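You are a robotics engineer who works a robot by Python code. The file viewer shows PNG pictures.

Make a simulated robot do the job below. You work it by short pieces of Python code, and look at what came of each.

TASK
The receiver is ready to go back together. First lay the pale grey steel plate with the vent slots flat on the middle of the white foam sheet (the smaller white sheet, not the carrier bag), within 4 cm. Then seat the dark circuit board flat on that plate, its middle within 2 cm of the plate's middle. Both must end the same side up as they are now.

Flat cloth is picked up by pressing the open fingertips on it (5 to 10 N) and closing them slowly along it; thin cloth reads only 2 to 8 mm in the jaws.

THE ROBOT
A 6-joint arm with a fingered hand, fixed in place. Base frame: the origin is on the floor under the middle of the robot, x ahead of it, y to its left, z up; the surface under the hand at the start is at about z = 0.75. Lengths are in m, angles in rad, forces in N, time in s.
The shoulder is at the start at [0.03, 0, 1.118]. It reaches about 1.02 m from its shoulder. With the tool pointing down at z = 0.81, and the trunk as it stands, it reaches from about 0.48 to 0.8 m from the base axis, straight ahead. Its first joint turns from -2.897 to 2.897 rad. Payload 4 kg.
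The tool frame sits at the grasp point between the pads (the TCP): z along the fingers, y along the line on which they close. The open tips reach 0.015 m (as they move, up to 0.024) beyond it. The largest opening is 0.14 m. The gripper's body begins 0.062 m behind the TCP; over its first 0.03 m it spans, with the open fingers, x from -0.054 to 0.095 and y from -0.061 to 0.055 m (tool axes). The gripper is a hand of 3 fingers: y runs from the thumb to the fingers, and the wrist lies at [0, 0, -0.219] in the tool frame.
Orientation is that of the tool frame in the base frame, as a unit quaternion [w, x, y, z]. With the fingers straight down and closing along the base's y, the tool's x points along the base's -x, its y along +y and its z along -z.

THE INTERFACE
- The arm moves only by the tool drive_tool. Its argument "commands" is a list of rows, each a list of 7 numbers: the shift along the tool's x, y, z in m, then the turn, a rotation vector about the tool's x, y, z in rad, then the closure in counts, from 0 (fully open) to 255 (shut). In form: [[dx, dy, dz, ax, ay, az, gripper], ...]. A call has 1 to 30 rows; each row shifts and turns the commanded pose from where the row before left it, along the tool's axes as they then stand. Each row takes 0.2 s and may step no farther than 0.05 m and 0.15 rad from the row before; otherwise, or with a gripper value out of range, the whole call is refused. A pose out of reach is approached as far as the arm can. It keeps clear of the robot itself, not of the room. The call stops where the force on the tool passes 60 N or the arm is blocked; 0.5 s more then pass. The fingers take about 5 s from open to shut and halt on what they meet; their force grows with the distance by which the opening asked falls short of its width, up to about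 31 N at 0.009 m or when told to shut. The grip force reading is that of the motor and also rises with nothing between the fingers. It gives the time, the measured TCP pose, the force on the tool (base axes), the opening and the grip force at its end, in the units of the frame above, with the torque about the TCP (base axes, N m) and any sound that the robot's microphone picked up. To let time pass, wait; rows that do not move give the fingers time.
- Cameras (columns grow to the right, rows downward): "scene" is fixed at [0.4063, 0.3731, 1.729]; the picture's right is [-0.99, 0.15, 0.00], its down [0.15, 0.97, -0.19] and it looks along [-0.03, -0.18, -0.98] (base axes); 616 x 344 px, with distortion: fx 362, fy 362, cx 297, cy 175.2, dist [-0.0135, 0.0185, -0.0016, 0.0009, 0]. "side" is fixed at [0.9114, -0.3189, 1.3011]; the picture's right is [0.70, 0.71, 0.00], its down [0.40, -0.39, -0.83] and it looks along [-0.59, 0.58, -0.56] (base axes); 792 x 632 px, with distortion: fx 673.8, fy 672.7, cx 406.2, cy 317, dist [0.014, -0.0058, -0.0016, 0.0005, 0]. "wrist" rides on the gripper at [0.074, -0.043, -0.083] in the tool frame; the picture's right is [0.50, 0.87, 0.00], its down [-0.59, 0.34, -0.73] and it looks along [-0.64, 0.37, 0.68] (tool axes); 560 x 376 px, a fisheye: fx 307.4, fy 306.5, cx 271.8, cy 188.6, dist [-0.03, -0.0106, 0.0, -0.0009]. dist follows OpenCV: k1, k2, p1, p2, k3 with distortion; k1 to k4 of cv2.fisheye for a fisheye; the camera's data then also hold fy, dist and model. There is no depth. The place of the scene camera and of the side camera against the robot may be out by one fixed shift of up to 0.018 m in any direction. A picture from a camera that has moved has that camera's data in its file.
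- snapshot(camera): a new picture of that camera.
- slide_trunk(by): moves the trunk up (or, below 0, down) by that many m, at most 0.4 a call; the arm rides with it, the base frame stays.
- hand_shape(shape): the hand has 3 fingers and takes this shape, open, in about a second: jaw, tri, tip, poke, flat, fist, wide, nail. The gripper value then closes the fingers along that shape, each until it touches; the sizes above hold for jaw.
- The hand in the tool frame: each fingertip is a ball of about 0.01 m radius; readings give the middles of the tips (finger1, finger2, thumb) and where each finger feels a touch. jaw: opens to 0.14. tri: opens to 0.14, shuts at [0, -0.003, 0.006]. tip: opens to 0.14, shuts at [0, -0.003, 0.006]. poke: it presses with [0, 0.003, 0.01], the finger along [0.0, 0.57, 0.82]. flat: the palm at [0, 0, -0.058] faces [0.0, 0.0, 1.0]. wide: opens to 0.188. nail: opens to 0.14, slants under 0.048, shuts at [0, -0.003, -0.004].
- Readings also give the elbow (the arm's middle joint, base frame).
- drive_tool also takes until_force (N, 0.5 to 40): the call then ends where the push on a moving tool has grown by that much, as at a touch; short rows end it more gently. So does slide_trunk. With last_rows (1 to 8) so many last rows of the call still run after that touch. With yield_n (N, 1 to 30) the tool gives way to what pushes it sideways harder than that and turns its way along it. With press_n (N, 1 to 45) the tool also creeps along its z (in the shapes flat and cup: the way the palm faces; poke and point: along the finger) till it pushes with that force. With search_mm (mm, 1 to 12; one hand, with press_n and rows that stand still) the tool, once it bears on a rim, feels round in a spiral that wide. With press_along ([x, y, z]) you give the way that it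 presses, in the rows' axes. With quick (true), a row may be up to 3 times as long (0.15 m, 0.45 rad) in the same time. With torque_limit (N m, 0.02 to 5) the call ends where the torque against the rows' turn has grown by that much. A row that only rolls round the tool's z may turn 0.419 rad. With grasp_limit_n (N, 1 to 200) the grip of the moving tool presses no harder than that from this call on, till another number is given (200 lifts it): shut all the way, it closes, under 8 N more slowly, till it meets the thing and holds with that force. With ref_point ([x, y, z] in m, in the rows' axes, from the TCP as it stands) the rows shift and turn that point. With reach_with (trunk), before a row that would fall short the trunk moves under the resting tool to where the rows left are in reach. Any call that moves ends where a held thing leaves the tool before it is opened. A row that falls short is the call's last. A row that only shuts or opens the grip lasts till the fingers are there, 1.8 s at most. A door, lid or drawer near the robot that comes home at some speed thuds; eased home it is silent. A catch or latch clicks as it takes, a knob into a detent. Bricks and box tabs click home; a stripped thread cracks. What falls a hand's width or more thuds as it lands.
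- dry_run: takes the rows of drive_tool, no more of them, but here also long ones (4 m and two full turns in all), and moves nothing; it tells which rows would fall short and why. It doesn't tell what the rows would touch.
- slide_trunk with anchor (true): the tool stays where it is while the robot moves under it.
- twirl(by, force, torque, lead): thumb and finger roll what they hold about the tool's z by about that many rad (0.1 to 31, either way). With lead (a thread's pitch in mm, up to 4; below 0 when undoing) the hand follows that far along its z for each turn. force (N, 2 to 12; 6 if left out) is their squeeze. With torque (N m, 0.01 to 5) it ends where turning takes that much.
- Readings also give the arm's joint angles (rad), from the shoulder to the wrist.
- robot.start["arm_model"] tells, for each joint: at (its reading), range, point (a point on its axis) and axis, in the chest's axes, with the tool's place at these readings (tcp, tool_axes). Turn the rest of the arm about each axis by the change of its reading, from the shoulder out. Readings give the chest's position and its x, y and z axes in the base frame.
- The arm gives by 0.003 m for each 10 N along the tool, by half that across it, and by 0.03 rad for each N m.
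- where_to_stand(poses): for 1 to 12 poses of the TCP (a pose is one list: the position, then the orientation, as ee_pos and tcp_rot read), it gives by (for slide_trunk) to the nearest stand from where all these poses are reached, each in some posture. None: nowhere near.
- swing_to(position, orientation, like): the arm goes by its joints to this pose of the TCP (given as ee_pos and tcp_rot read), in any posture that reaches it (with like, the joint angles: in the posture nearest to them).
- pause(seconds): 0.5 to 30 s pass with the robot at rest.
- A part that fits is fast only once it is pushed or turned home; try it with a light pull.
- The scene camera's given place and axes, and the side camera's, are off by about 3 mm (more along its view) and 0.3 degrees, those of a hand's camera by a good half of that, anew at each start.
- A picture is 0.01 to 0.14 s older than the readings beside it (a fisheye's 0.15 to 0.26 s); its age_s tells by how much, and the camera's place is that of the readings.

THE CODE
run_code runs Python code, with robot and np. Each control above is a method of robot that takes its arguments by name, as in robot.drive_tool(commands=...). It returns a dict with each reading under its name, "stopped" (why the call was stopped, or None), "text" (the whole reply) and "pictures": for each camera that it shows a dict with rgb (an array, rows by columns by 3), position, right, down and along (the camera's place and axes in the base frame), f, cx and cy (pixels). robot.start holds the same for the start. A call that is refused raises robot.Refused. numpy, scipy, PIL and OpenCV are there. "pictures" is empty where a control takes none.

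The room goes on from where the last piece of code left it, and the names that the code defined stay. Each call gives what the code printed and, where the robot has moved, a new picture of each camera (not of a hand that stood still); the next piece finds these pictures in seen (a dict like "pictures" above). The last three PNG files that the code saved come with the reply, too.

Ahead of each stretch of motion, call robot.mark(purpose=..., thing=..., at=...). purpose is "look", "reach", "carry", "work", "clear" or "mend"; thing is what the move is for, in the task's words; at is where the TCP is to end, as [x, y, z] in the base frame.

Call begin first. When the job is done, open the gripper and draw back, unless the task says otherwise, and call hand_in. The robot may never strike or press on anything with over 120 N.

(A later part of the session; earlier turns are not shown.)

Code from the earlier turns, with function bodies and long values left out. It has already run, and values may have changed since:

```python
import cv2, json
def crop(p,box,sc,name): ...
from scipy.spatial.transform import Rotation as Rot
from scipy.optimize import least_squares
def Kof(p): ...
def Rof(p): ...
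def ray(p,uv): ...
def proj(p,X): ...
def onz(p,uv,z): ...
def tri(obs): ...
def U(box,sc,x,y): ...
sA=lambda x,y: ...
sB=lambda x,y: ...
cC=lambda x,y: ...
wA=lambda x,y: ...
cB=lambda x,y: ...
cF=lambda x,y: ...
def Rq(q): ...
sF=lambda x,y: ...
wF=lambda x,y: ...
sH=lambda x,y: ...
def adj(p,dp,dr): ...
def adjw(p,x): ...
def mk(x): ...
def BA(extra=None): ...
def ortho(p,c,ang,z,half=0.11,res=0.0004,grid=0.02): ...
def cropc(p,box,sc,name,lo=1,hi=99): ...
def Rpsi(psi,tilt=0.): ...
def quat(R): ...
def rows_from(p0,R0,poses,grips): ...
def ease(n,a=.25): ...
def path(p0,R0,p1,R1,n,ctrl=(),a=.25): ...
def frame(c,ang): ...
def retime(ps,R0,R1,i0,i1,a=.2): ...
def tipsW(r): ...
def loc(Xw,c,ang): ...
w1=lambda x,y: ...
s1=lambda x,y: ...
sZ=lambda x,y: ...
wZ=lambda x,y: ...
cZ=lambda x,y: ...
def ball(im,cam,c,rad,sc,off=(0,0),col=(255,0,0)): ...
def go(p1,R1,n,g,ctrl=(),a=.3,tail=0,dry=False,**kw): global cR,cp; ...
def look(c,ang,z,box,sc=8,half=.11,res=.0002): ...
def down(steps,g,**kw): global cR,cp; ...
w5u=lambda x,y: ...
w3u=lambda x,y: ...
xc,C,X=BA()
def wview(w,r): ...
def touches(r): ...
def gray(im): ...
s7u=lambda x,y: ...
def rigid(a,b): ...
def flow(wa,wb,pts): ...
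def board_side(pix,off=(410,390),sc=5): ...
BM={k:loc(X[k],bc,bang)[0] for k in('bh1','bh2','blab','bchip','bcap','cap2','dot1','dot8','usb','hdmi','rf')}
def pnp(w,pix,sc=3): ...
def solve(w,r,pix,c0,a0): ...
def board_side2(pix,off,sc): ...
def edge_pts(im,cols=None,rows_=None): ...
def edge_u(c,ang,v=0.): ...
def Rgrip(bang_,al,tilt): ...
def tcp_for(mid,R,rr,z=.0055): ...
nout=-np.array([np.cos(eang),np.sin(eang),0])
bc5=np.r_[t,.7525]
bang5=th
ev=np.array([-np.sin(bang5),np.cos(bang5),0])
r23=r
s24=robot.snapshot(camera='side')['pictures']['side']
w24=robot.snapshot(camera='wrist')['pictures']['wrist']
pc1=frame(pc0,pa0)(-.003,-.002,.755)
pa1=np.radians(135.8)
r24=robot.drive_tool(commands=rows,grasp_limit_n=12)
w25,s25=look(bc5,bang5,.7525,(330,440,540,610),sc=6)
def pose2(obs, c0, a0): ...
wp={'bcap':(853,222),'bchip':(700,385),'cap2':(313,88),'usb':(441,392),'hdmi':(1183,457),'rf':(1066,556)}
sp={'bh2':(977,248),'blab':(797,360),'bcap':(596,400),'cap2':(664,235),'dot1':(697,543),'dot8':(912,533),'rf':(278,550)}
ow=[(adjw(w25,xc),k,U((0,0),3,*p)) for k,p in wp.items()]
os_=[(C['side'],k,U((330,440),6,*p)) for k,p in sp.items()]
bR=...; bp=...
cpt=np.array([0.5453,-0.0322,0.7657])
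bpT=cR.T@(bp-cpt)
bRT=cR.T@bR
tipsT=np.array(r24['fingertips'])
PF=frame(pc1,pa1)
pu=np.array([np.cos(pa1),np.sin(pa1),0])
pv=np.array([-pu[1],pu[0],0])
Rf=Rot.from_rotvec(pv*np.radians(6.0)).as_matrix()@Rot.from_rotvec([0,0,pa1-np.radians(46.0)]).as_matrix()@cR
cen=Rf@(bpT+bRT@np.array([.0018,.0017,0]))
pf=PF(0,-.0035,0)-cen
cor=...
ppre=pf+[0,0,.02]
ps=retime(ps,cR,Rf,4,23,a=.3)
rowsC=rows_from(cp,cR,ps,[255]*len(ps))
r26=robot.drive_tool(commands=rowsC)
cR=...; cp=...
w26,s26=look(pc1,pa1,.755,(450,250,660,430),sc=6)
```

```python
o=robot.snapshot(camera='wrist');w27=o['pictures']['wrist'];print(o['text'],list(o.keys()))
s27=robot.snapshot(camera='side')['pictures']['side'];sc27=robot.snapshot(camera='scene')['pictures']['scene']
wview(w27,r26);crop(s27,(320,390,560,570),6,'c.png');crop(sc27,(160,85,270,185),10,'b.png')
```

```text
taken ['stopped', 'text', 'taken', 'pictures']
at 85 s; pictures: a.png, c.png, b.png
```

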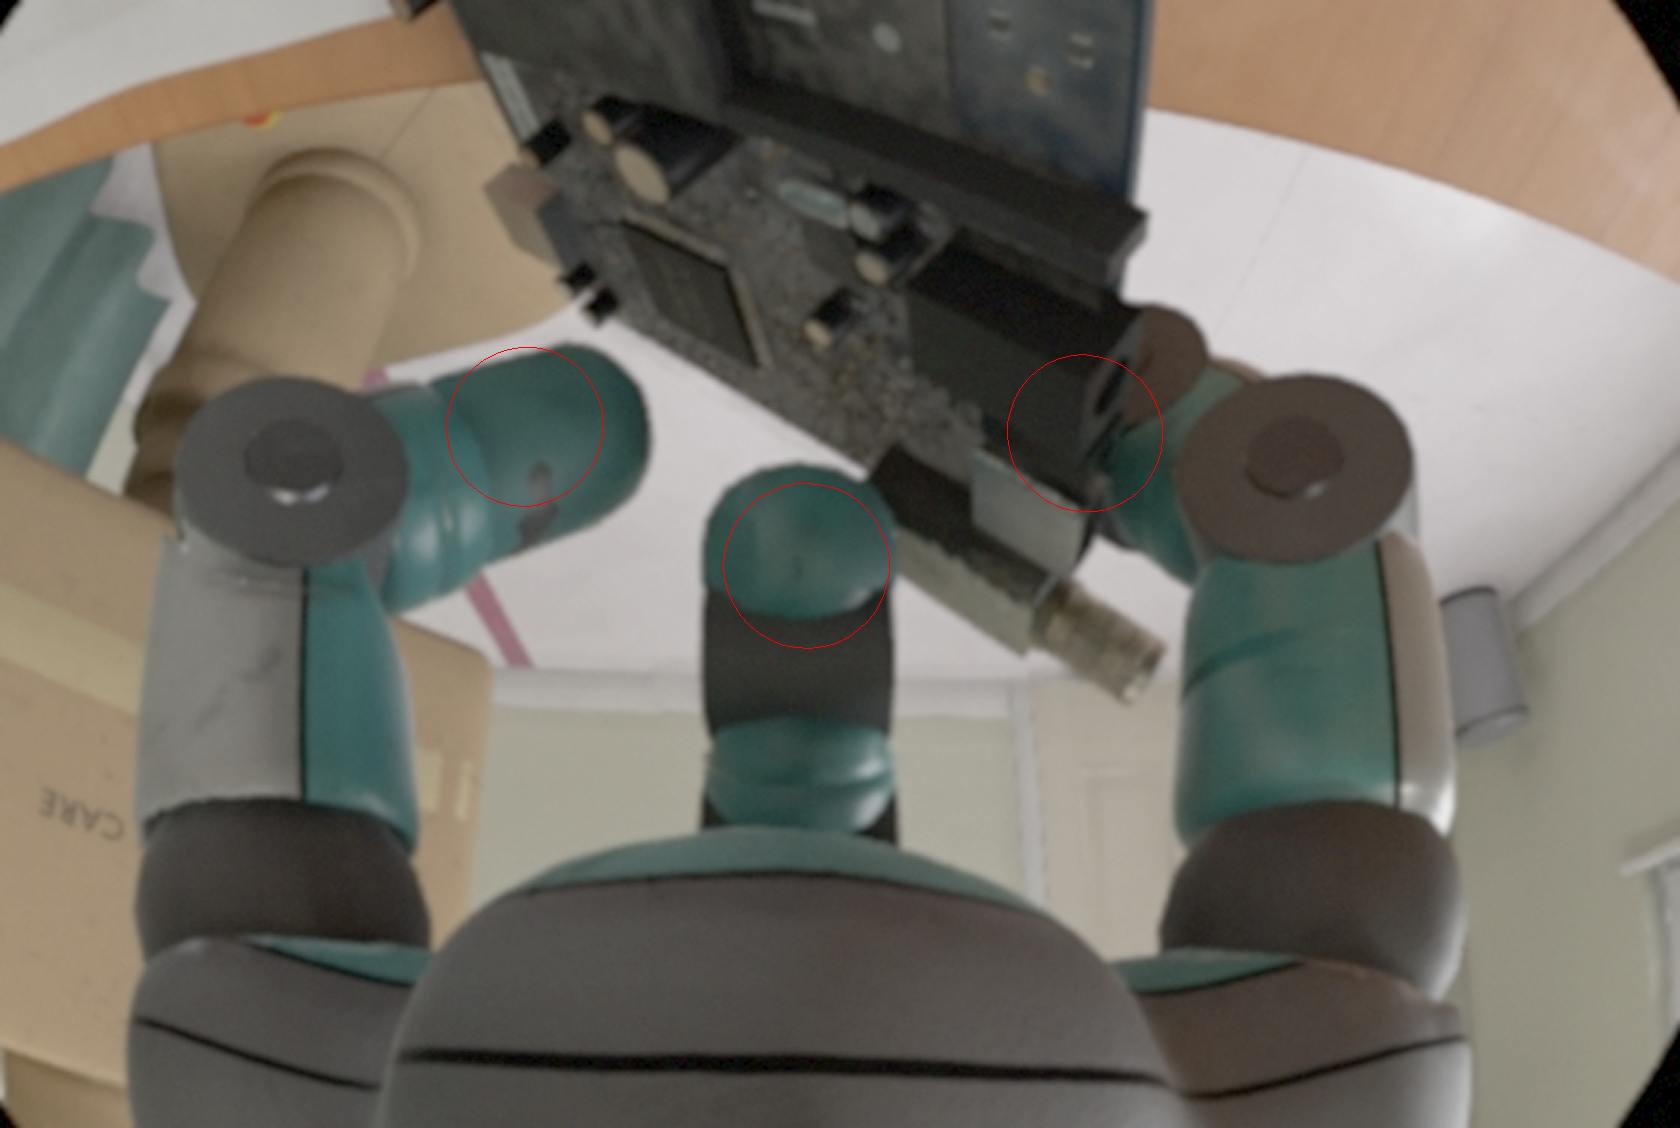

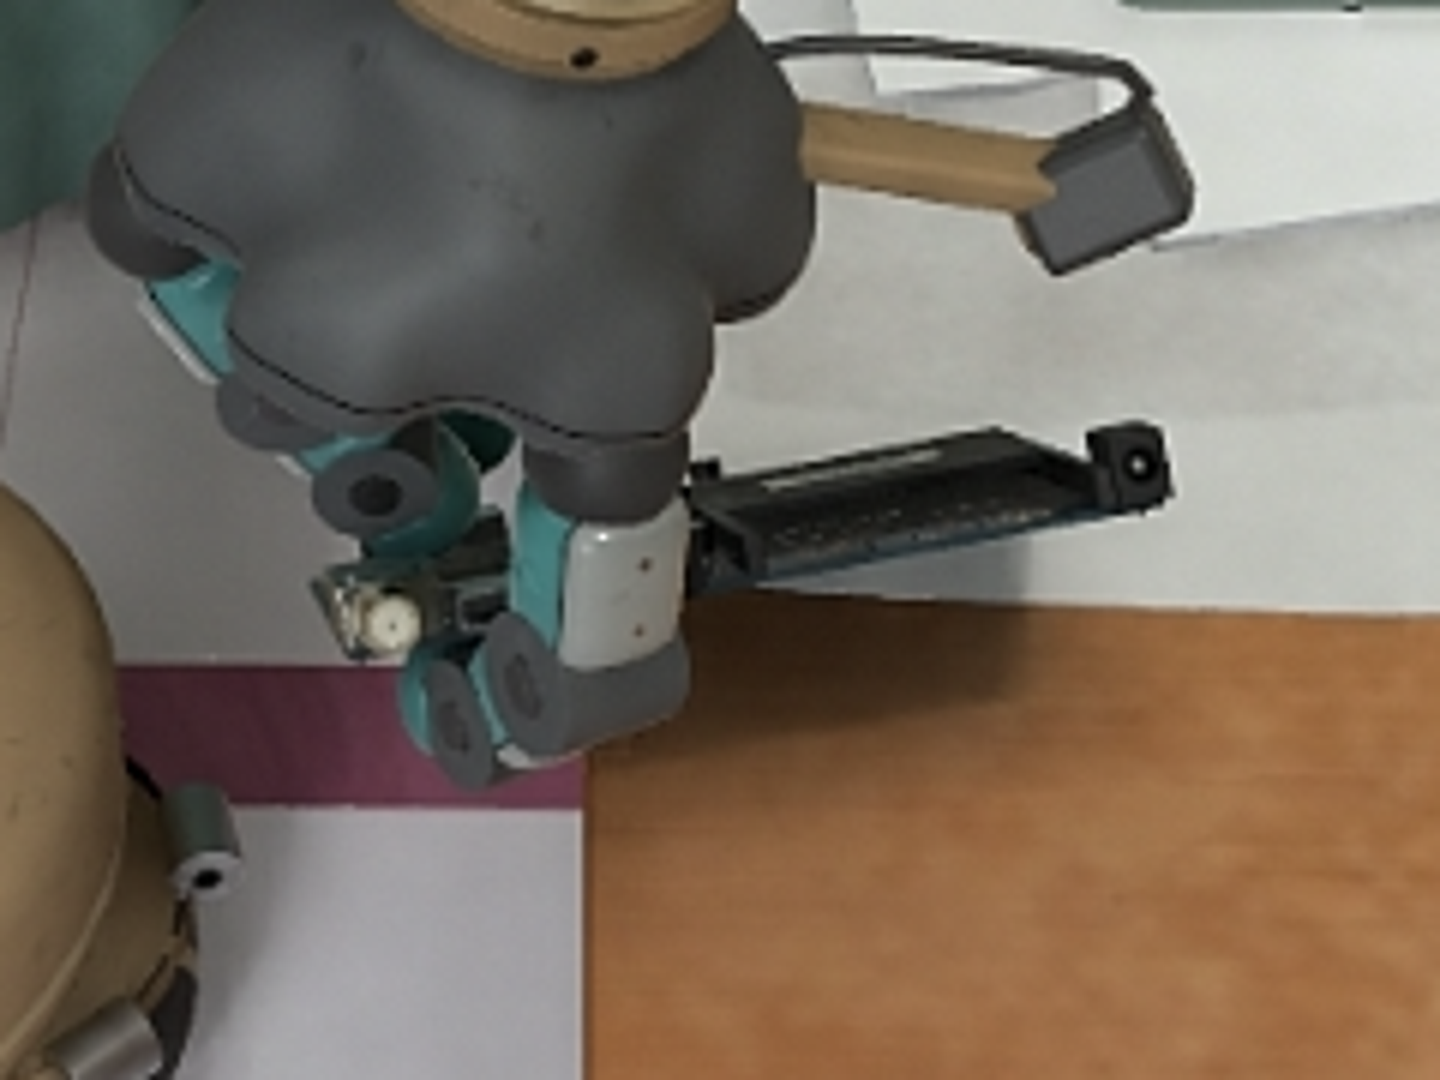

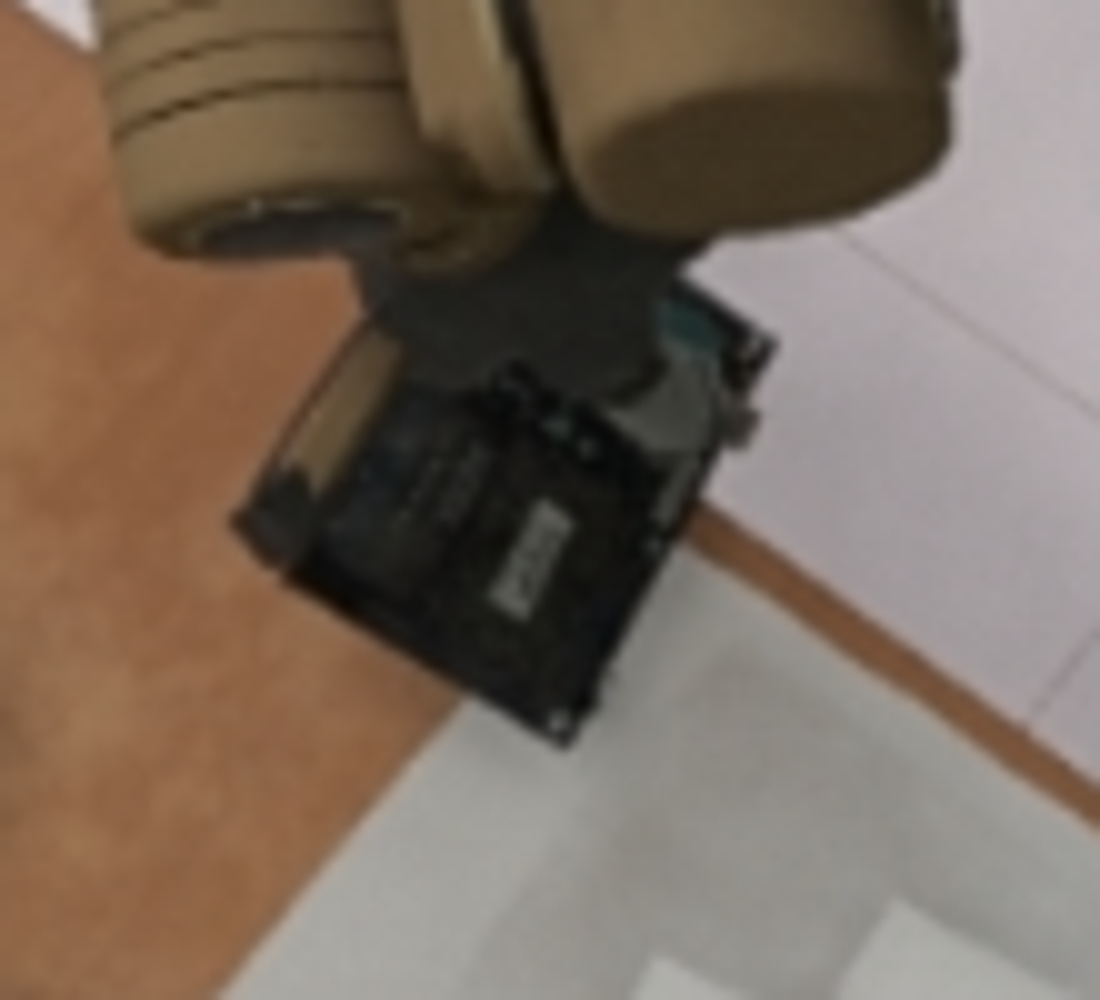

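```python
wp={'bcap':(640,172),'bchip':(688,290),'usb':(527,231),'hdmi':(1024,510),'dot1':(887,38)}
cpx={'bh2':(560,722),'blab':(531,560),'bcap':(560,428),'cap2':(655,545)}
ow=[(adjw(w27,xc),k,U((0,0),3,*p)) for k,p in wp.items()];oc=[(C['scene'],k,U((160,85),10,*p)) for k,p in cpx.items()];os_=[(C['side'],'blab',U((320,390),6,850,467))]
for o in (ow,ow+oc+os_):
    bp,bR=pose2(o,bc5,bang5)
    print(' tips',((tipsW(r26)-bp)@bR*1000).round(1).tolist())
    T=np.array(r26['ee_pos'])+np.array(r26['touch'][:2])@Rq(r26['tcp_rot']).T
    print(' touch',((T-bp)@bR*1000).round(1).tolist())
    print(' corners (table frame)\n',loc(bp+cor[:4]@bR.T,bc5,bang5),'centre',loc(bp+bR@[.0018,.0017,0],bc5,bang5))
print('tips table frame',loc(tipsW(r26),bc5,bang5),loc(cp,bc5,bang5))
w28=robot.snapshot(camera='wrist')['pictures']['wrist']
print(np.abs(cv2.GaussianBlur(w28['rgb'].astype(float)-w27['rgb'],(0,0),2)).max())
```

```text
board [0.5752 0.0288 0.7821] yaw,pitch,roll [ 57.43  -2.77 -40.04] rms 0.73
 tips [[-45.2, -38.3, -11.2], [-46.5, -21.3, 21.5], [-32.9, 12.2, 30.6]]
 touch [[-44.0, -39.1, -1.2], [-50.0, -21.0, 11.3]]
 corners (table frame)
 [[-0.0575 -0.025   0.806 ]
 [-0.0692  0.0441  0.7472]
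 [ 0.0614  0.0718  0.7536]
 [ 0.0732  0.0027  0.8124]] centre [[0.0017 0.0243 0.7811]]
board [0.5755 0.0291 0.7825] yaw,pitch,roll [ 57.43  -2.99 -40.12] rms 0.7
 tips [[-45.5, -38.0, -11.4], [-46.8, -21.0, 21.3], [-33.2, 12.5, 30.4]]
 touch [[-44.3, -38.9, -1.4], [-50.3, -20.8, 11.1]]
 corners (table frame)
 [[-0.0572 -0.025   0.8063]
 [-0.0687  0.0441  0.7474]
 [ 0.0619  0.0718  0.7543]
 [ 0.0735  0.0027  0.8132]] centre [[0.0021 0.0243 0.7815]]
tips table frame [[-0.0372 -0.0226  0.7959]
 [-0.0462  0.0103  0.8099]
 [-0.0387  0.0441  0.796 ]] [[-0.0554  0.0095  0.8037]]
8.064096730113931
at 87 s; pictures: none, as the robot has not moved
```

```python
def onplane(cam,px,P0,n):
    d=np.array(ray(cam,px)).ravel();o=np.array(cam['position']);t=((P0-o)@n)/(d@n);return o+t*d
eB=np.array([.866,.5,0]);nB=np.array([.5,-.866,0]);eA=np.array([0,-1.,0]);nA=np.array([1.,0,0]);e2=np.array([-.866,.5,0]);n2=np.array([.5,.866,0])
def fing(cam,r,px,e,n,off):
    p=np.array(r['ee_pos']);R=Rq(r['tcp_rot'])
    X=R.T@(onplane(cam,px,p+R@n*off,R@n)-p);return np.round([X@e*1000,X[2]*1000],1)
for off in (.011,.013):
    print('off',off)
    for nm,w,r,pts in [('24',w24,r23,[(1442,470),(1368,300)]),('25',w25,r24,[(1427,470),(1315,315)]),('27',w27,r26,[(1294,468),(1120,370)])]:
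        print(nm,'B wrist',[fing(adjw(w,xc),r,U((0,0),3,*p),eB,nB,off).tolist() for p in pts],'tip',round(np.array(r['fingertips'][0])@eB*1000,1),r['fingertips'][0][2])
    print('25 B side',[fing(C['side'],r24,U((330,440),6,*p),eB,nB,-off).tolist() for p in [(440,622),(410,738)]])
    print('27 B side',[fing(C['side'],r26,U((320,390),6,*p),eB,nB,-off).tolist() for p in [(520,682),(455,722)]])
    print('25 F2 side',[fing(C['side'],r24,U((330,440),6,*p),e2,n2,off).tolist() for p in [(125,320),(207,405)]])
    print('27 F2 side',[fing(C['side'],r26,U((320,390),6,*p),e2,n2,off).tolist() for p in [(275,412),(374,493)]])
crop(s24,(270,420,450,600),7,'c.png')
```

```text
off 0.011
24 B wrist [[69.6, -30.2], [74.3, -5.4]] tip 72.6 0.0061
25 B wrist [[66.5, -31.8], [66.0, -7.5]] tip 61.0 0.0051
27 B wrist [[55.7, -24.1], [44.2, -2.3]] tip 37.5 0.0036
25 B side [[68.5, -36.5], [71.0, -11.2]]
27 B side [[57.2, -27.5], [47.2, -6.9]]
25 F2 side [[25.6, -30.4], [8.8, -13.4]]
27 F2 side [[19.8, -31.3], [0.7, -16.8]]
off 0.013
24 B wrist [[68.8, -31.7], [73.3, -7.7]] tip 72.6 0.0061
25 B wrist [[65.7, -33.4], [65.2, -9.8]] tip 61.0 0.0051
27 B wrist [[55.2, -25.9], [44.1, -4.8]] tip 37.5 0.0036
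25 B side [[70.4, -39.8], [72.9, -14.7]]
27 B side [[59.0, -30.4], [49.1, -10.0]]
25 F2 side [[26.0, -32.6], [9.1, -15.7]]
27 F2 side [[20.2, -33.4], [1.2, -18.8]]
at 87 s; pictures: c.png
```

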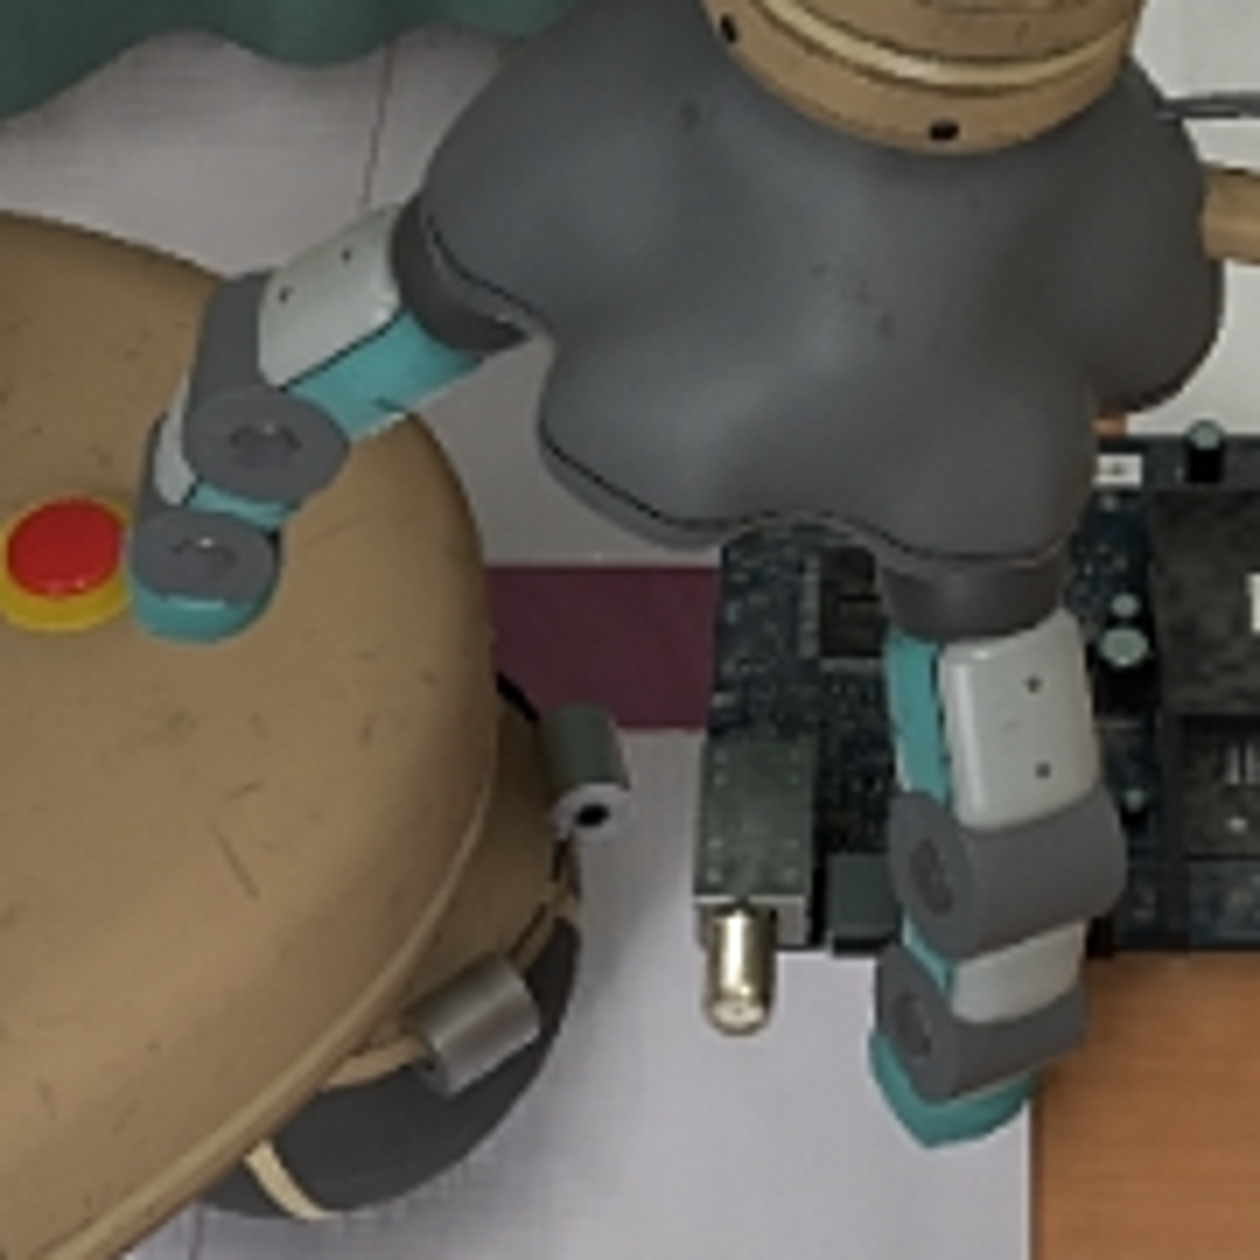

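```python
L=[(v['t'],k,v) for k,v in list(globals().items()) if isinstance(v,dict) and 'fingertips' in v and 't' in v]
seen_t=set()
for t,k,v in sorted(L,key=lambda x:x[0]):
    if t in seen_t: continue
    seen_t.add(t)
    print(k,t,'p',v['ee_pos'],'zaxis',Rq(v['tcp_rot'])[:,2].round(2),'F',v.get('force'),v.get('mean_force',v.get('mean force')),'T',v.get('wrist_torque'),'w',v['gripper_width'],'gf',v['grip_force'],v.get('shape'),'\n    tips',(np.array(v['fingertips'])*1000).round(1).tolist(),'\n    touch',v.get('touch'),v['stopped'])
```

```text
S 0.0 p [0.2803, 0.3597, 0.9815] zaxis [ 0.  0. -1.] F [0.5, -0.1, 0.5] None T [0.02, 0.01, -0.01] w 0.1401 gf 0.1 jaw 
    tips [[70.5, 39.3, 5.7], [-70.0, 39.7, 6.6], [0.2, -79.7, 5.6]] 
    touch None None
r1 5.0 p [0.2847, 0.5311, 0.8495] zaxis [ 0.  0. -1.] F [0.4, 0.5, -1.1] None T [0.0, 0.0, 0.01] w 0.1401 gf 0.1 jaw 
    tips [[70.5, 39.3, 5.7], [-70.0, 39.7, 6.6], [0.2, -79.7, 5.6]] 
    touch None None
r2 7.8 p [0.2878, 0.5309, 0.7986] zaxis [ 0.  0. -1.] F [0.9, 0.9, 0.2] None T [0.01, -0.02, 0.01] w 0.1401 gf 0.0 jaw 
    tips [[70.5, 39.3, 5.7], [-70.0, 39.7, 6.6], [0.2, -79.7, 5.6]] 
    touch None None
r3 9.4 p [0.2879, 0.5309, 0.7987] zaxis [ 0.  0. -1.] F [0.0, -0.3, 0.5] [-0.27, 0.02, 0.01] T [0.03, -0.02, 0.03] w 0.1245 gf 0.1 jaw 
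    tips [[63.8, 37.9, 4.6], [-64.5, 37.3, 5.2], [0.2, -73.5, 5.0]] 
    touch None None
r4 20.1 p [0.4908, 0.3339, 0.7751] zaxis [ 0.01 -0.   -1.  ] F [-1.0, 0.6, -0.1] None T [0.03, 0.01, 0.02] w 0.0581 gf 12.6 jaw 
    tips [[29.8, 16.6, 1.3], [-32.0, 17.8, 3.1], [-0.2, -31.4, 2.7]] 
    touch None stopped in row 8: the held thing left the tool; the commanded pose is now the measured one
r5 26.6 p [0.6555, 0.0631, 0.8122] zaxis [ 0.  0. -1.] F [0.0, -0.4, 0.2] None T [-0.05, 0.04, 0.0] w 0.1395 gf 0.0 jaw 
    tips [[68.4, 39.3, 4.5], [-70.5, 40.6, 5.9], [0.3, -81.3, 5.6]] 
    touch None None
r7 32.6 p [0.6541, 0.0644, 0.7687] zaxis [ 0.01  0.02 -1.  ] F [0.1, 0.3, 3.8] [-0.22, 0.27, 2.34] T [0.05, 0.11, -0.05] w 0.1053 gf 7.4 jaw 
    tips [[58.9, 33.6, 5.6], [-57.6, 33.5, 5.2], [0.2, -59.9, 7.1]] 
    touch [[0.051, 0.0335, 0.0062], [-0.0489, 0.0342, 0.0087], [-0.0009, -0.0526, 0.0102]] None
r8 36.6 p [0.6508, 0.0601, 0.7686] zaxis [ 0.01  0.02 -1.  ] F [0.7, 0.8, 2.1] [0.04, 0.07, 0.94] T [0.05, 0.12, -0.04] w 0.1181 gf 5.6 jaw 
    tips [[59.0, 34.0, 6.7], [-57.8, 32.7, 6.0], [0.3, -65.5, 5.6]] 
    touch [[0.0511, 0.0322, 0.0073], [-0.0502, 0.0347, 0.0081], [-0.0015, -0.0585, 0.0108]] None
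r9 37.8 p [0.6487, 0.0593, 0.7761] zaxis [ 0.01  0.02 -1.  ] F [-0.6, 0.9, -0.6] None T [-0.02, 0.0, -0.01] w 0.11 gf 0.0 jaw 
    tips [[57.2, 32.5, 4.8], [-57.5, 32.7, 5.6], [0.2, -65.9, 4.8]] 
    touch None stopped in row 4: the held thing left the tool; the commanded pose is now the measured one
r10 41.5 p [0.6212, 0.0081, 0.7732] zaxis [-0.02 -0.04 -1.  ] F [0.8, 0.2, -1.3] None T [0.02, -0.01, -0.02] w 0.1244 gf 0.1 jaw 
    tips [[62.6, 36.0, 6.8], [-63.8, 35.6, 4.6], [0.2, -72.7, 6.1]] 
    touch None None
r11 43.6 p [0.6201, 0.0064, 0.7679] zaxis [-0.02 -0.04 -1.  ] F [-0.1, 0.3, 0.5] None T [0.07, 0.03, -0.02] w 0.121 gf 0.1 jaw 
    tips [[62.2, 36.1, 4.3], [-61.9, 36.1, 5.2], [0.5, -70.5, 6.0]] 
    touch None stopped in row 8: the force on the tool changed by as much as was asked; the commanded pose now lies on the row's line, as far along as the tool got
r12 49.2 p [0.6204, 0.0065, 0.7683] zaxis [-0.02 -0.03 -1.  ] F [0.5, 0.0, 2.9] [-0.42, -0.19, 2.23] T [0.07, -0.08, -0.01] w 0.083 gf 7.2 jaw 
    tips [[59.5, 33.8, 6.4], [-6.7, 4.4, 4.2], [1.1, -63.7, 6.0]] 
    touch [[0.0576, 0.0279, 0.0082], [-0.0044, 0.01, 0.0161], [0.0031, -0.0569, 0.0079]] None
r13 50.5 p [0.62, 0.0071, 0.7787] zaxis [-0.02 -0.04 -1.  ] F [0.5, -0.8, 1.4] None T [0.02, -0.05, -0.02] w 0.0577 gf 7.3 jaw 
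    tips [[44.5, 25.6, 6.1], [0.1, 0.9, -1.3], [0.1, -52.2, 5.7]] 
    touch [[0.0446, 0.0218, 0.0151], None, [-0.0034, -0.0551, 0.0168]] None
r15 55.8 p [0.621, 0.0053, 0.7817] zaxis [-0.02 -0.04 -1.  ] F [0.1, 0.2, 0.4] [0.1, -0.28, -0.11] T [-0.01, 0.05, 0.04] w 0.0718 gf 0.0 jaw 
    tips [[39.6, 23.3, 5.1], [-39.8, 23.1, 6.6], [-0.5, -45.9, 4.8]] 
    touch None None
r16 59.3 p [0.5985, 0.0143, 0.7785] zaxis [-0.07 -0.19 -0.98] F [0.4, -0.4, -0.7] None T [-0.03, 0.0, -0.02] w 0.0718 gf 0.0 jaw 
    tips [[39.6, 23.3, 5.1], [-39.8, 23.1, 6.6], [-0.5, -45.9, 4.8]] 
    touch None None
r17 62.2 p [0.5936, 0.0098, 0.7778] zaxis [-0.07 -0.19 -0.98] F [0.5, -0.2, 1.5] None T [0.06, -0.07, 0.0] w 0.0719 gf 0.1 jaw 
    tips [[39.3, 22.7, 5.9], [-39.8, 23.1, 6.6], [-0.5, -45.9, 4.8]] 
    touch [[0.0415, 0.0165, 0.0171], None, None] stopped in row 4: the force on the tool changed by as much as was asked; the commanded pose now lies on the row's line, as far along as the tool got
r18 63.3 p [0.5941, 0.0097, 0.7769] zaxis [-0.07 -0.19 -0.98] F [-1.0, -0.5, 2.1] None T [0.01, -0.09, -0.01] w 0.0718 gf 0.0 jaw 
    tips [[40.3, 23.2, 6.8], [-39.8, 23.1, 6.6], [-0.5, -45.9, 4.8]] 
    touch [[0.0414, 0.017, 0.0181], None, None] stopped in row 3: the force on the tool changed by as much as was asked; the commanded pose now lies on the row's line, as far along as the tool got
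r19 65.4 p [0.5815, -0.0033, 0.7768] zaxis [-0.06 -0.19 -0.98] F [-0.7, 0.0, 0.0] None T [0.0, -0.02, 0.01] w 0.0722 gf 0.0 jaw 
    tips [[41.0, 23.2, 5.1], [-39.8, 23.1, 6.6], [-0.5, -45.9, 4.8]] 
    touch None None
r20 67.2 p [0.5758, -0.0098, 0.7774] zaxis [-0.06 -0.19 -0.98] F [0.1, 0.2, -1.5] None T [-0.02, 0.02, 0.02] w 0.0722 gf 0.0 jaw 
    tips [[41.0, 23.2, 5.1], [-39.8, 23.1, 6.6], [-0.5, -45.9, 4.8]] 
    touch None None
r21 71.3 p [0.5447, -0.0315, 0.7892] zaxis [-0.16 -0.17 -0.97] F [0.4, 0.0, -0.2] None T [0.0, -0.02, -0.02] w 0.1238 gf 0.1 jaw 
    tips [[62.8, 36.4, 6.1], [-62.4, 36.2, 5.7], [0.0, -73.0, 6.4]] 
    touch None None
r22 72.7 p [0.5436, -0.0319, 0.7753] zaxis [-0.16 -0.17 -0.97] F [-0.1, 0.2, -1.0] None T [0.0, -0.05, -0.02] w 0.1238 gf 0.0 jaw 
    tips [[62.8, 36.4, 6.1], [-62.4, 36.2, 5.7], [0.0, -73.0, 6.4]] 
    touch None None
r23 74.2 p [0.5435, -0.0336, 0.7664] zaxis [-0.16 -0.17 -0.97] F [0.5, 0.0, -0.2] None T [0.01, -0.09, -0.03] w 0.1238 gf 0.1 jaw 
    tips [[62.8, 36.4, 6.1], [-62.4, 36.2, 5.7], [0.0, -73.0, 6.4]] 
    touch None None
r24 80.3 p [0.5451, -0.0321, 0.7643] zaxis [-0.16 -0.17 -0.97] F [0.0, 0.1, 0.0] [-0.35, 0.18, -0.18] T [-0.02, 0.03, 0.0] w 0.0759 gf 11.4 jaw 
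    tips [[52.6, 30.8, 5.1], [-2.0, 0.6, -0.1], [0.0, -63.3, 5.3]] 
    touch [[0.0541, 0.0262, -0.0057], [0.0011, 0.0009, 0.0107], [0.0038, -0.0579, 0.0027]] None
r 81.9 p [0.5457, -0.02, 0.8037] zaxis [-0.16 -0.18 -0.97] F [-0.7, -0.9, -0.9] None T [0.0, 0.02, 0.01] w 0.0447 gf 12.2 jaw 
    tips [[32.1, 19.4, 3.6], [6.2, -4.1, -8.2], [-0.1, -39.0, 3.2]] 
    touch [[0.0273, 0.0154, -0.0044], [0.0096, 0.0018, 0.0002], None] stopped in row 6: the held thing left the tool; the commanded pose is now the measured one
at 87 s; pictures: none, as the robot has not moved
```

```python
tu=-nout;tv=ev
Pc=bp+bR@np.array([-.0125,.0475,-.002])
Rb1=Rot.from_euler('ZYX',np.radians([47,-1.5,-6.5])).as_matrix()
dR=Rot.from_matrix(Rb1@bR.T).as_rotvec()
psL=[]
for s in ease(15,.35):
    Q=Rot.from_rotvec(dR*s).as_matrix();psL.append((Pc+tu*.003*s+Q@(cp-Pc),Q@cR))
pL,RL=psL[-1];bp1=Pc+tu*.003+Rot.from_rotvec(dR).as_matrix()@(bp-Pc)
ez=np.array([0,0,1.])
def fpts(p,R,e,pts): return p+np.array([e*a/1000+ez*b/1000 for a,b in pts])@R.T
Bcurl=[(34,3),(45,-5),(56,-26),(42,-68)];Bopen=[(72.6,6),(74,-7),(69.5,-31),(42,-68)];Bmid=[(52,6),(54,-7),(62,-30),(42,-68)]
print('Pc',loc(Pc,bc5,bang5),'board centre',loc(bp1,bc5,bang5),'tcp',loc(pL,bc5,bang5),RL[:,2])
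for nm,pts in [('curl',Bcurl),('mid',Bmid),('open',Bopen)]:
    X=fpts(pL,RL,eB,pts);print(nm,'B table',(loc(X,bc5,bang5)*1000).round(0).tolist(),'tip in board',((X[0]-bp1)@Rb1*1000).round(1))
print('F2 path table',(loc(fpts(pL,RL,e2,[(-7.4,-8.2),(2,0),(10,6),(25,13),(46,6)]),bc5,bang5)*1000).round(0).tolist())
print('A table',(loc(fpts(pL,RL,eA,[(30,3),(52,6),(73,6)]),bc5,bang5)*1000).round(0).tolist())
print('cam',loc(pL+RL@[.074,-.043,-.083],bc5,bang5),'wrist',loc(pL+RL@[0,0,-.219],bc5,bang5))
rowsL=rows_from(cp,cR,psL,[255]*len(psL));print(np.abs(rowsL).max(0));print(robot.dry_run(commands=rowsL)['text'])
```

```text
Pc [[-0.0173  0.0547  0.7498]] board centre [[-0.0008  0.0081  0.7575]] tcp [[-0.057  -0.0079  0.7754]] [-0.5919  0.1913 -0.783 ]
curl B table [[-45.0, -30.0, 752.0], [-39.0, -42.0, 751.0], [-29.0, -61.0, 761.0], [-23.0, -75.0, 803.0]] tip in board [-45.9 -35.9  -8.5]
mid B table [[-40.0, -41.0, 738.0], [-35.0, -49.0, 747.0], [-26.0, -68.0, 760.0], [-23.0, -75.0, 803.0]] tip in board [-40.8 -45.2 -23.4]
open B table [[-32.0, -55.0, 726.0], [-28.0, -63.0, 735.0], [-23.0, -73.0, 756.0], [-23.0, -75.0, 803.0]] tip in board [-34.  -58.1 -37.9]
F2 path table [[-48.0, -12.0, 780.0], [-59.0, -8.0, 776.0], [-68.0, -5.0, 774.0], [-84.0, -2.0, 773.0], [-103.0, -7.0, 785.0]]
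A table [[-40.0, 16.0, 783.0], [-28.0, 34.0, 787.0], [-16.0, 50.0, 794.0]]
cam [[ 0.0476 -0.0494  0.8146]] wrist [[ 0.004  -0.1296  0.9469]]
[  0.0017   0.0019   0.0023   0.05     0.037    0.0011 255.    ]
would fall short: row 10, 12 (row 10: joint 5 at its end (1 is at the shoulder); short by 0.003 m and 0.105 rad; no clear posture reaches the last pose from here; it does with the tool turned by [0.035, -0.244, -0.087] rad about the base axes; with reach_with the robot looks for a place from which the rows are in reach)
fingertips at the last pose, as now bent (base frame): [[0.579, -0.042, 0.751], [0.565, -0.031, 0.779], [0.552, -0.004, 0.784]]
at 90 s; pictures: scene, wrist, side
```

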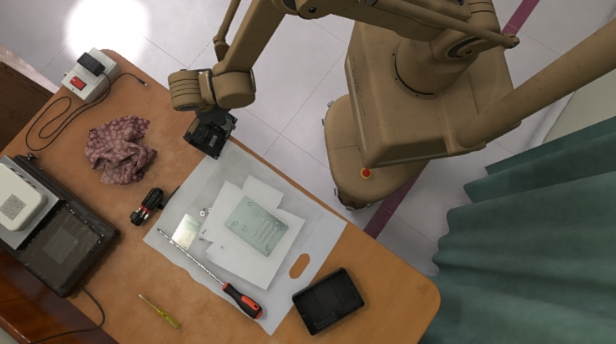

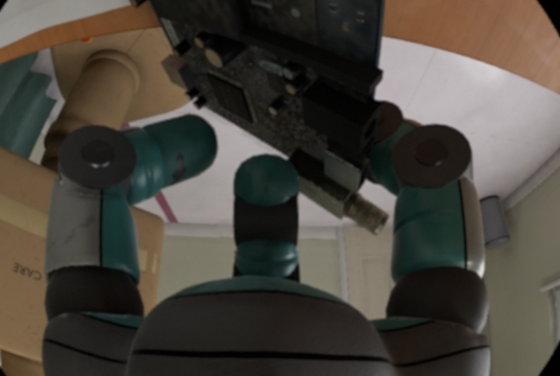

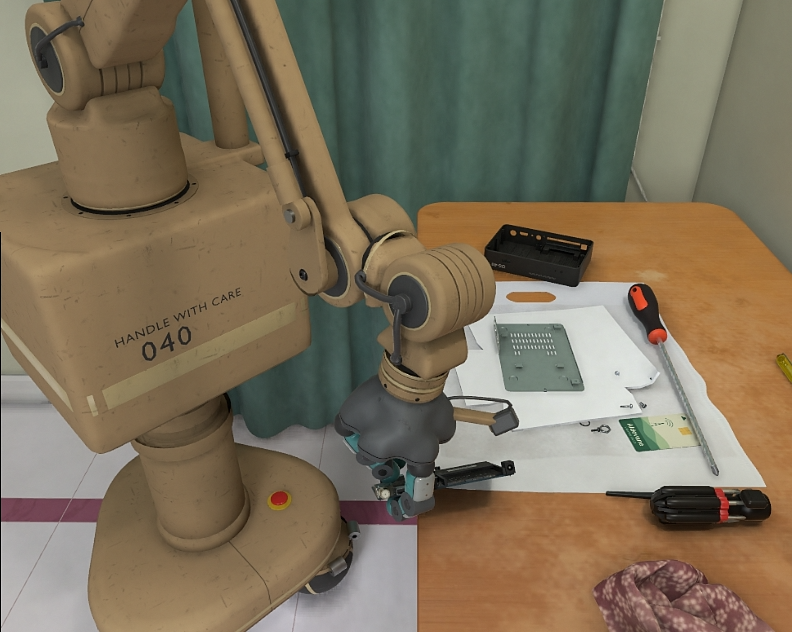

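```python
am=robot.start['arm_model'];print(am if not isinstance(am,dict) else {k:(v if k!='joints' else [(j['at'],j['range']) for j in v]) for k,v in am.items()})
Bc=fpts(cp,cR,eB,[(35,3.3)])[0];Fc=tipsW(r26)[1]
print('B,F2 in board',((Bc-bp)@bR*1000).round(1),((Fc-bp)@bR*1000).round(1))
def layd(spin,rel,s=1.,roll=-6.5,yaw=48):
    Rb1=Rot.from_euler('ZYX',np.radians([yaw,-1.5,roll])).as_matrix();dR=Rot.from_matrix(Rb1@bR.T).as_rotvec()
    a=(Fc-Bc)/np.linalg.norm(Fc-Bc)
    Q1=Rot.from_rotvec(-bR[:,0]*np.radians(rel)*s).as_matrix()@Rot.from_rotvec(-a*np.radians(spin)*s).as_matrix()
    p=Bc+Q1@(cp-Bc);R=Q1@cR;Q=Rot.from_rotvec(dR*s).as_matrix()
    return Pc+tu*.003*s+Q@(p-Pc),Q@R,Pc+tu*.003*s+Q@(bp-Pc),Q@bR
def clr(p,R,e,n,pts):
    # clearance (mm) of the joint cylinders and tip ball from the table block
    out=[]
    for i,X in enumerate(fpts(p,R,e,pts)):
        th=np.linspace(0,6.28,24)
        S_=X[None] if i==0 else np.concatenate([X+(R@n)*o+.0115*(np.cos(th)[:,None]*(R@e)+np.sin(th)[:,None]*R[:,2]) for o in (-.0115,0,.0115)])
        l=loc(S_,bc5,bang5);a=-.0174-l[:,0];b=l[:,2]-.75
        d=np.where((a>0)&(b>0),np.hypot(a,b),np.maximum(a,b));out.append(round(1000*(d.min()-(.012 if i==0 else 0)),1))
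    return out
for spin,rel in [(0,0),(10,6),(15,6),(20,6),(15,10),(10,12),(20,0)]:
    p,R,b1,R1=layd(spin,rel)
    print(spin,rel,'z',R[:,2].round(2),'F2 in board',((p+R@np.array(r26['fingertips'][1])-b1)@R1*1000).round(1),[list(map(float,clr(p,R,eB,nB,q))) for q in (Bcurl,Bmid,Bopen)])
```

```text
{'at': [-0.96203, 0.35029, 0.0, 2.45079, 0.0, 1.5708, -0.60912], 'range': [[-2.86234, 2.86234], [-0.90757, 1.46608], [0.0, 0.0], [0.48869, 2.9147], [-2.86234, 2.86234], [-2.00713, 2.00713], [-3.00197, 3.00197]], 'point': [[0.0299, -0.0002, -0.1654], [0.0299, -0.0002, 0.0003], [0.0513, 0.0305, 0.1028], [0.1012, 0.1022, 0.3422], [0.2237, 0.2778, 0.0832], [0.2809, 0.3599, 0.0833], [0.2809, 0.3599, 0.0183]], 'axis': [[0.0001, 0.0002, -1.0], [0.0, 0.0, 0.0], [0.0, 0.0, 0.0], [0.0, 0.0, 0.0], [0.5718, 0.8204, 0.0002], [-0.8204, 0.5718, 0.0], [0.0002, 0.0002, -1.0]], 'slides': [False, False, False, False, False, False, False], 'tcp': [0.2809, 0.3599, -0.1358], 'tool_axes': [[-1.0, -0.0004, -0.0002], [-0.0004, 1.0, 0.0002], [0.0002, 0.0002, -1.0]]}
B,F2 in board [-45.6 -36.3  -9.4] [-46.8 -21.   21.3]
0 0 z [-0.6   0.18 -0.78] F2 in board [-46.8 -21.   21.3] [[14.7, 4.6, -0.4, 41.1], [8.7, 0.6, -1.0, 41.1], [0.9, -6.9, -4.9, 41.1]]
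10 6 z [-0.45  0.27 -0.85] F2 in board [-46.8 -17.9  19.5] [[14.7, 7.2, 5.8, 47.7], [9.0, 3.9, 5.1, 47.7], [2.2, -2.7, 1.8, 47.7]]
15 6 z [-0.4   0.33 -0.85] F2 in board [-46.8 -17.9  19.5] [[14.7, 8.4, 8.0, 49.2], [9.2, 5.6, 7.1, 49.2], [2.9, -0.5, 3.4, 49.2]]
20 6 z [-0.35  0.4  -0.85] F2 in board [-46.8 -17.9  19.5] [[14.7, 9.6, 10.4, 50.9], [9.5, 7.2, 9.6, 50.9], [3.8, 1.6, 6.1, 50.9]]
15 10 z [-0.35  0.29 -0.89] F2 in board [-46.8 -15.9  18.2] [[14.7, 8.5, 9.8, 51.8], [9.2, 5.6, 9.5, 51.8], [2.9, -0.5, 6.3, 51.8]]
10 12 z [-0.38  0.21 -0.9 ] F2 in board [-46.8 -15.   17.4] [[14.7, 7.4, 8.6, 51.4], [9.0, 4.0, 8.6, 51.4], [2.2, -2.7, 6.0, 51.4]]
20 0 z [-0.41  0.45 -0.79] F2 in board [-46.8 -21.   21.3] [[14.7, 9.6, 8.4, 46.3], [9.5, 7.1, 6.9, 46.3], [3.8, 1.6, 3.9, 46.3]]
at 90 s; pictures: none, as the robot has not moved
```

```python
psL=[layd(17,5,s)[:2] for s in ease(15,.35)]
rowsL=rows_from(cp,cR,psL,[255]*len(psL));dr=robot.dry_run(commands=rowsL)['text'];print(dr)
if dr.startswith('every row'):
    robot.mark(purpose='mend',thing='dark circuit board',at=[float(x) for x in psL[-1][0]])
    r29=robot.drive_tool(commands=rowsL);print(r29['text'])
    if r29['stopped']: cp,cR=np.array(r29['ee_pos']),Rq(r29['tcp_rot'])
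    else: cp,cR=psL[-1]
    print(loc(tipsW(r29),bc5,bang5))
    w29=robot.snapshot(camera='wrist')['pictures']['wrist'];s29=robot.snapshot(camera='side')['pictures']['side'];sc29=robot.snapshot(camera='scene')['pictures']['scene']
    wview(w29,r29);crop(s29,(320,430,560,610),6,'c.png');crop(sc29,(160,85,270,185),10,'b.png')
```

```text
every row is in reach
fingertips at the last pose, as now bent (base frame): [[0.581, -0.041, 0.751], [0.565, -0.028, 0.777], [0.556, 0.0, 0.782]]
t: 95.4
ee_pos: [0.5573, -0.0287, 0.772]
tcp_rot: [-0.192, 0.963, 0.022, -0.186]
force: [1.2, -0.4, -0.1]
wrist_torque: [0.0, 0.04, 0.03]
gripper_width: 0.0337
grip_force: 11.8
shape: jaw
fingertips: [[0.0241, 0.014, 0.0025], [0.0067, -0.004, -0.0092], [-0.0001, -0.03, 0.0016]]
touch: [[0.0189, 0.01, -0.0047], [0.0035, 0.0064, -0.0068], -]
joint angles: [0.176, 1.211, 0.0, 2.594, 0.33, 2.007, 1.422]
elbow: [0.3681, -0.061, 1.2454]
joints allow a turn about the tool's z of: [0.0, 0.0]
trunk travel left (down, up): [-0.117, 0.473]
chest position: [0.0001, 0.0005, 1.1191]
chest axes: [[1.0, 0.0, -0.0004], [0.0, 1.0, 0.0], [0.0004, 0.0, 1.0]]
[[-0.0453 -0.0264  0.7561]
 [-0.0458 -0.011   0.7791]
 [-0.0331  0.0149  0.782 ]]
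at 97 s; pictures: scene, wrist, side, a.png, c.png, b.png
```

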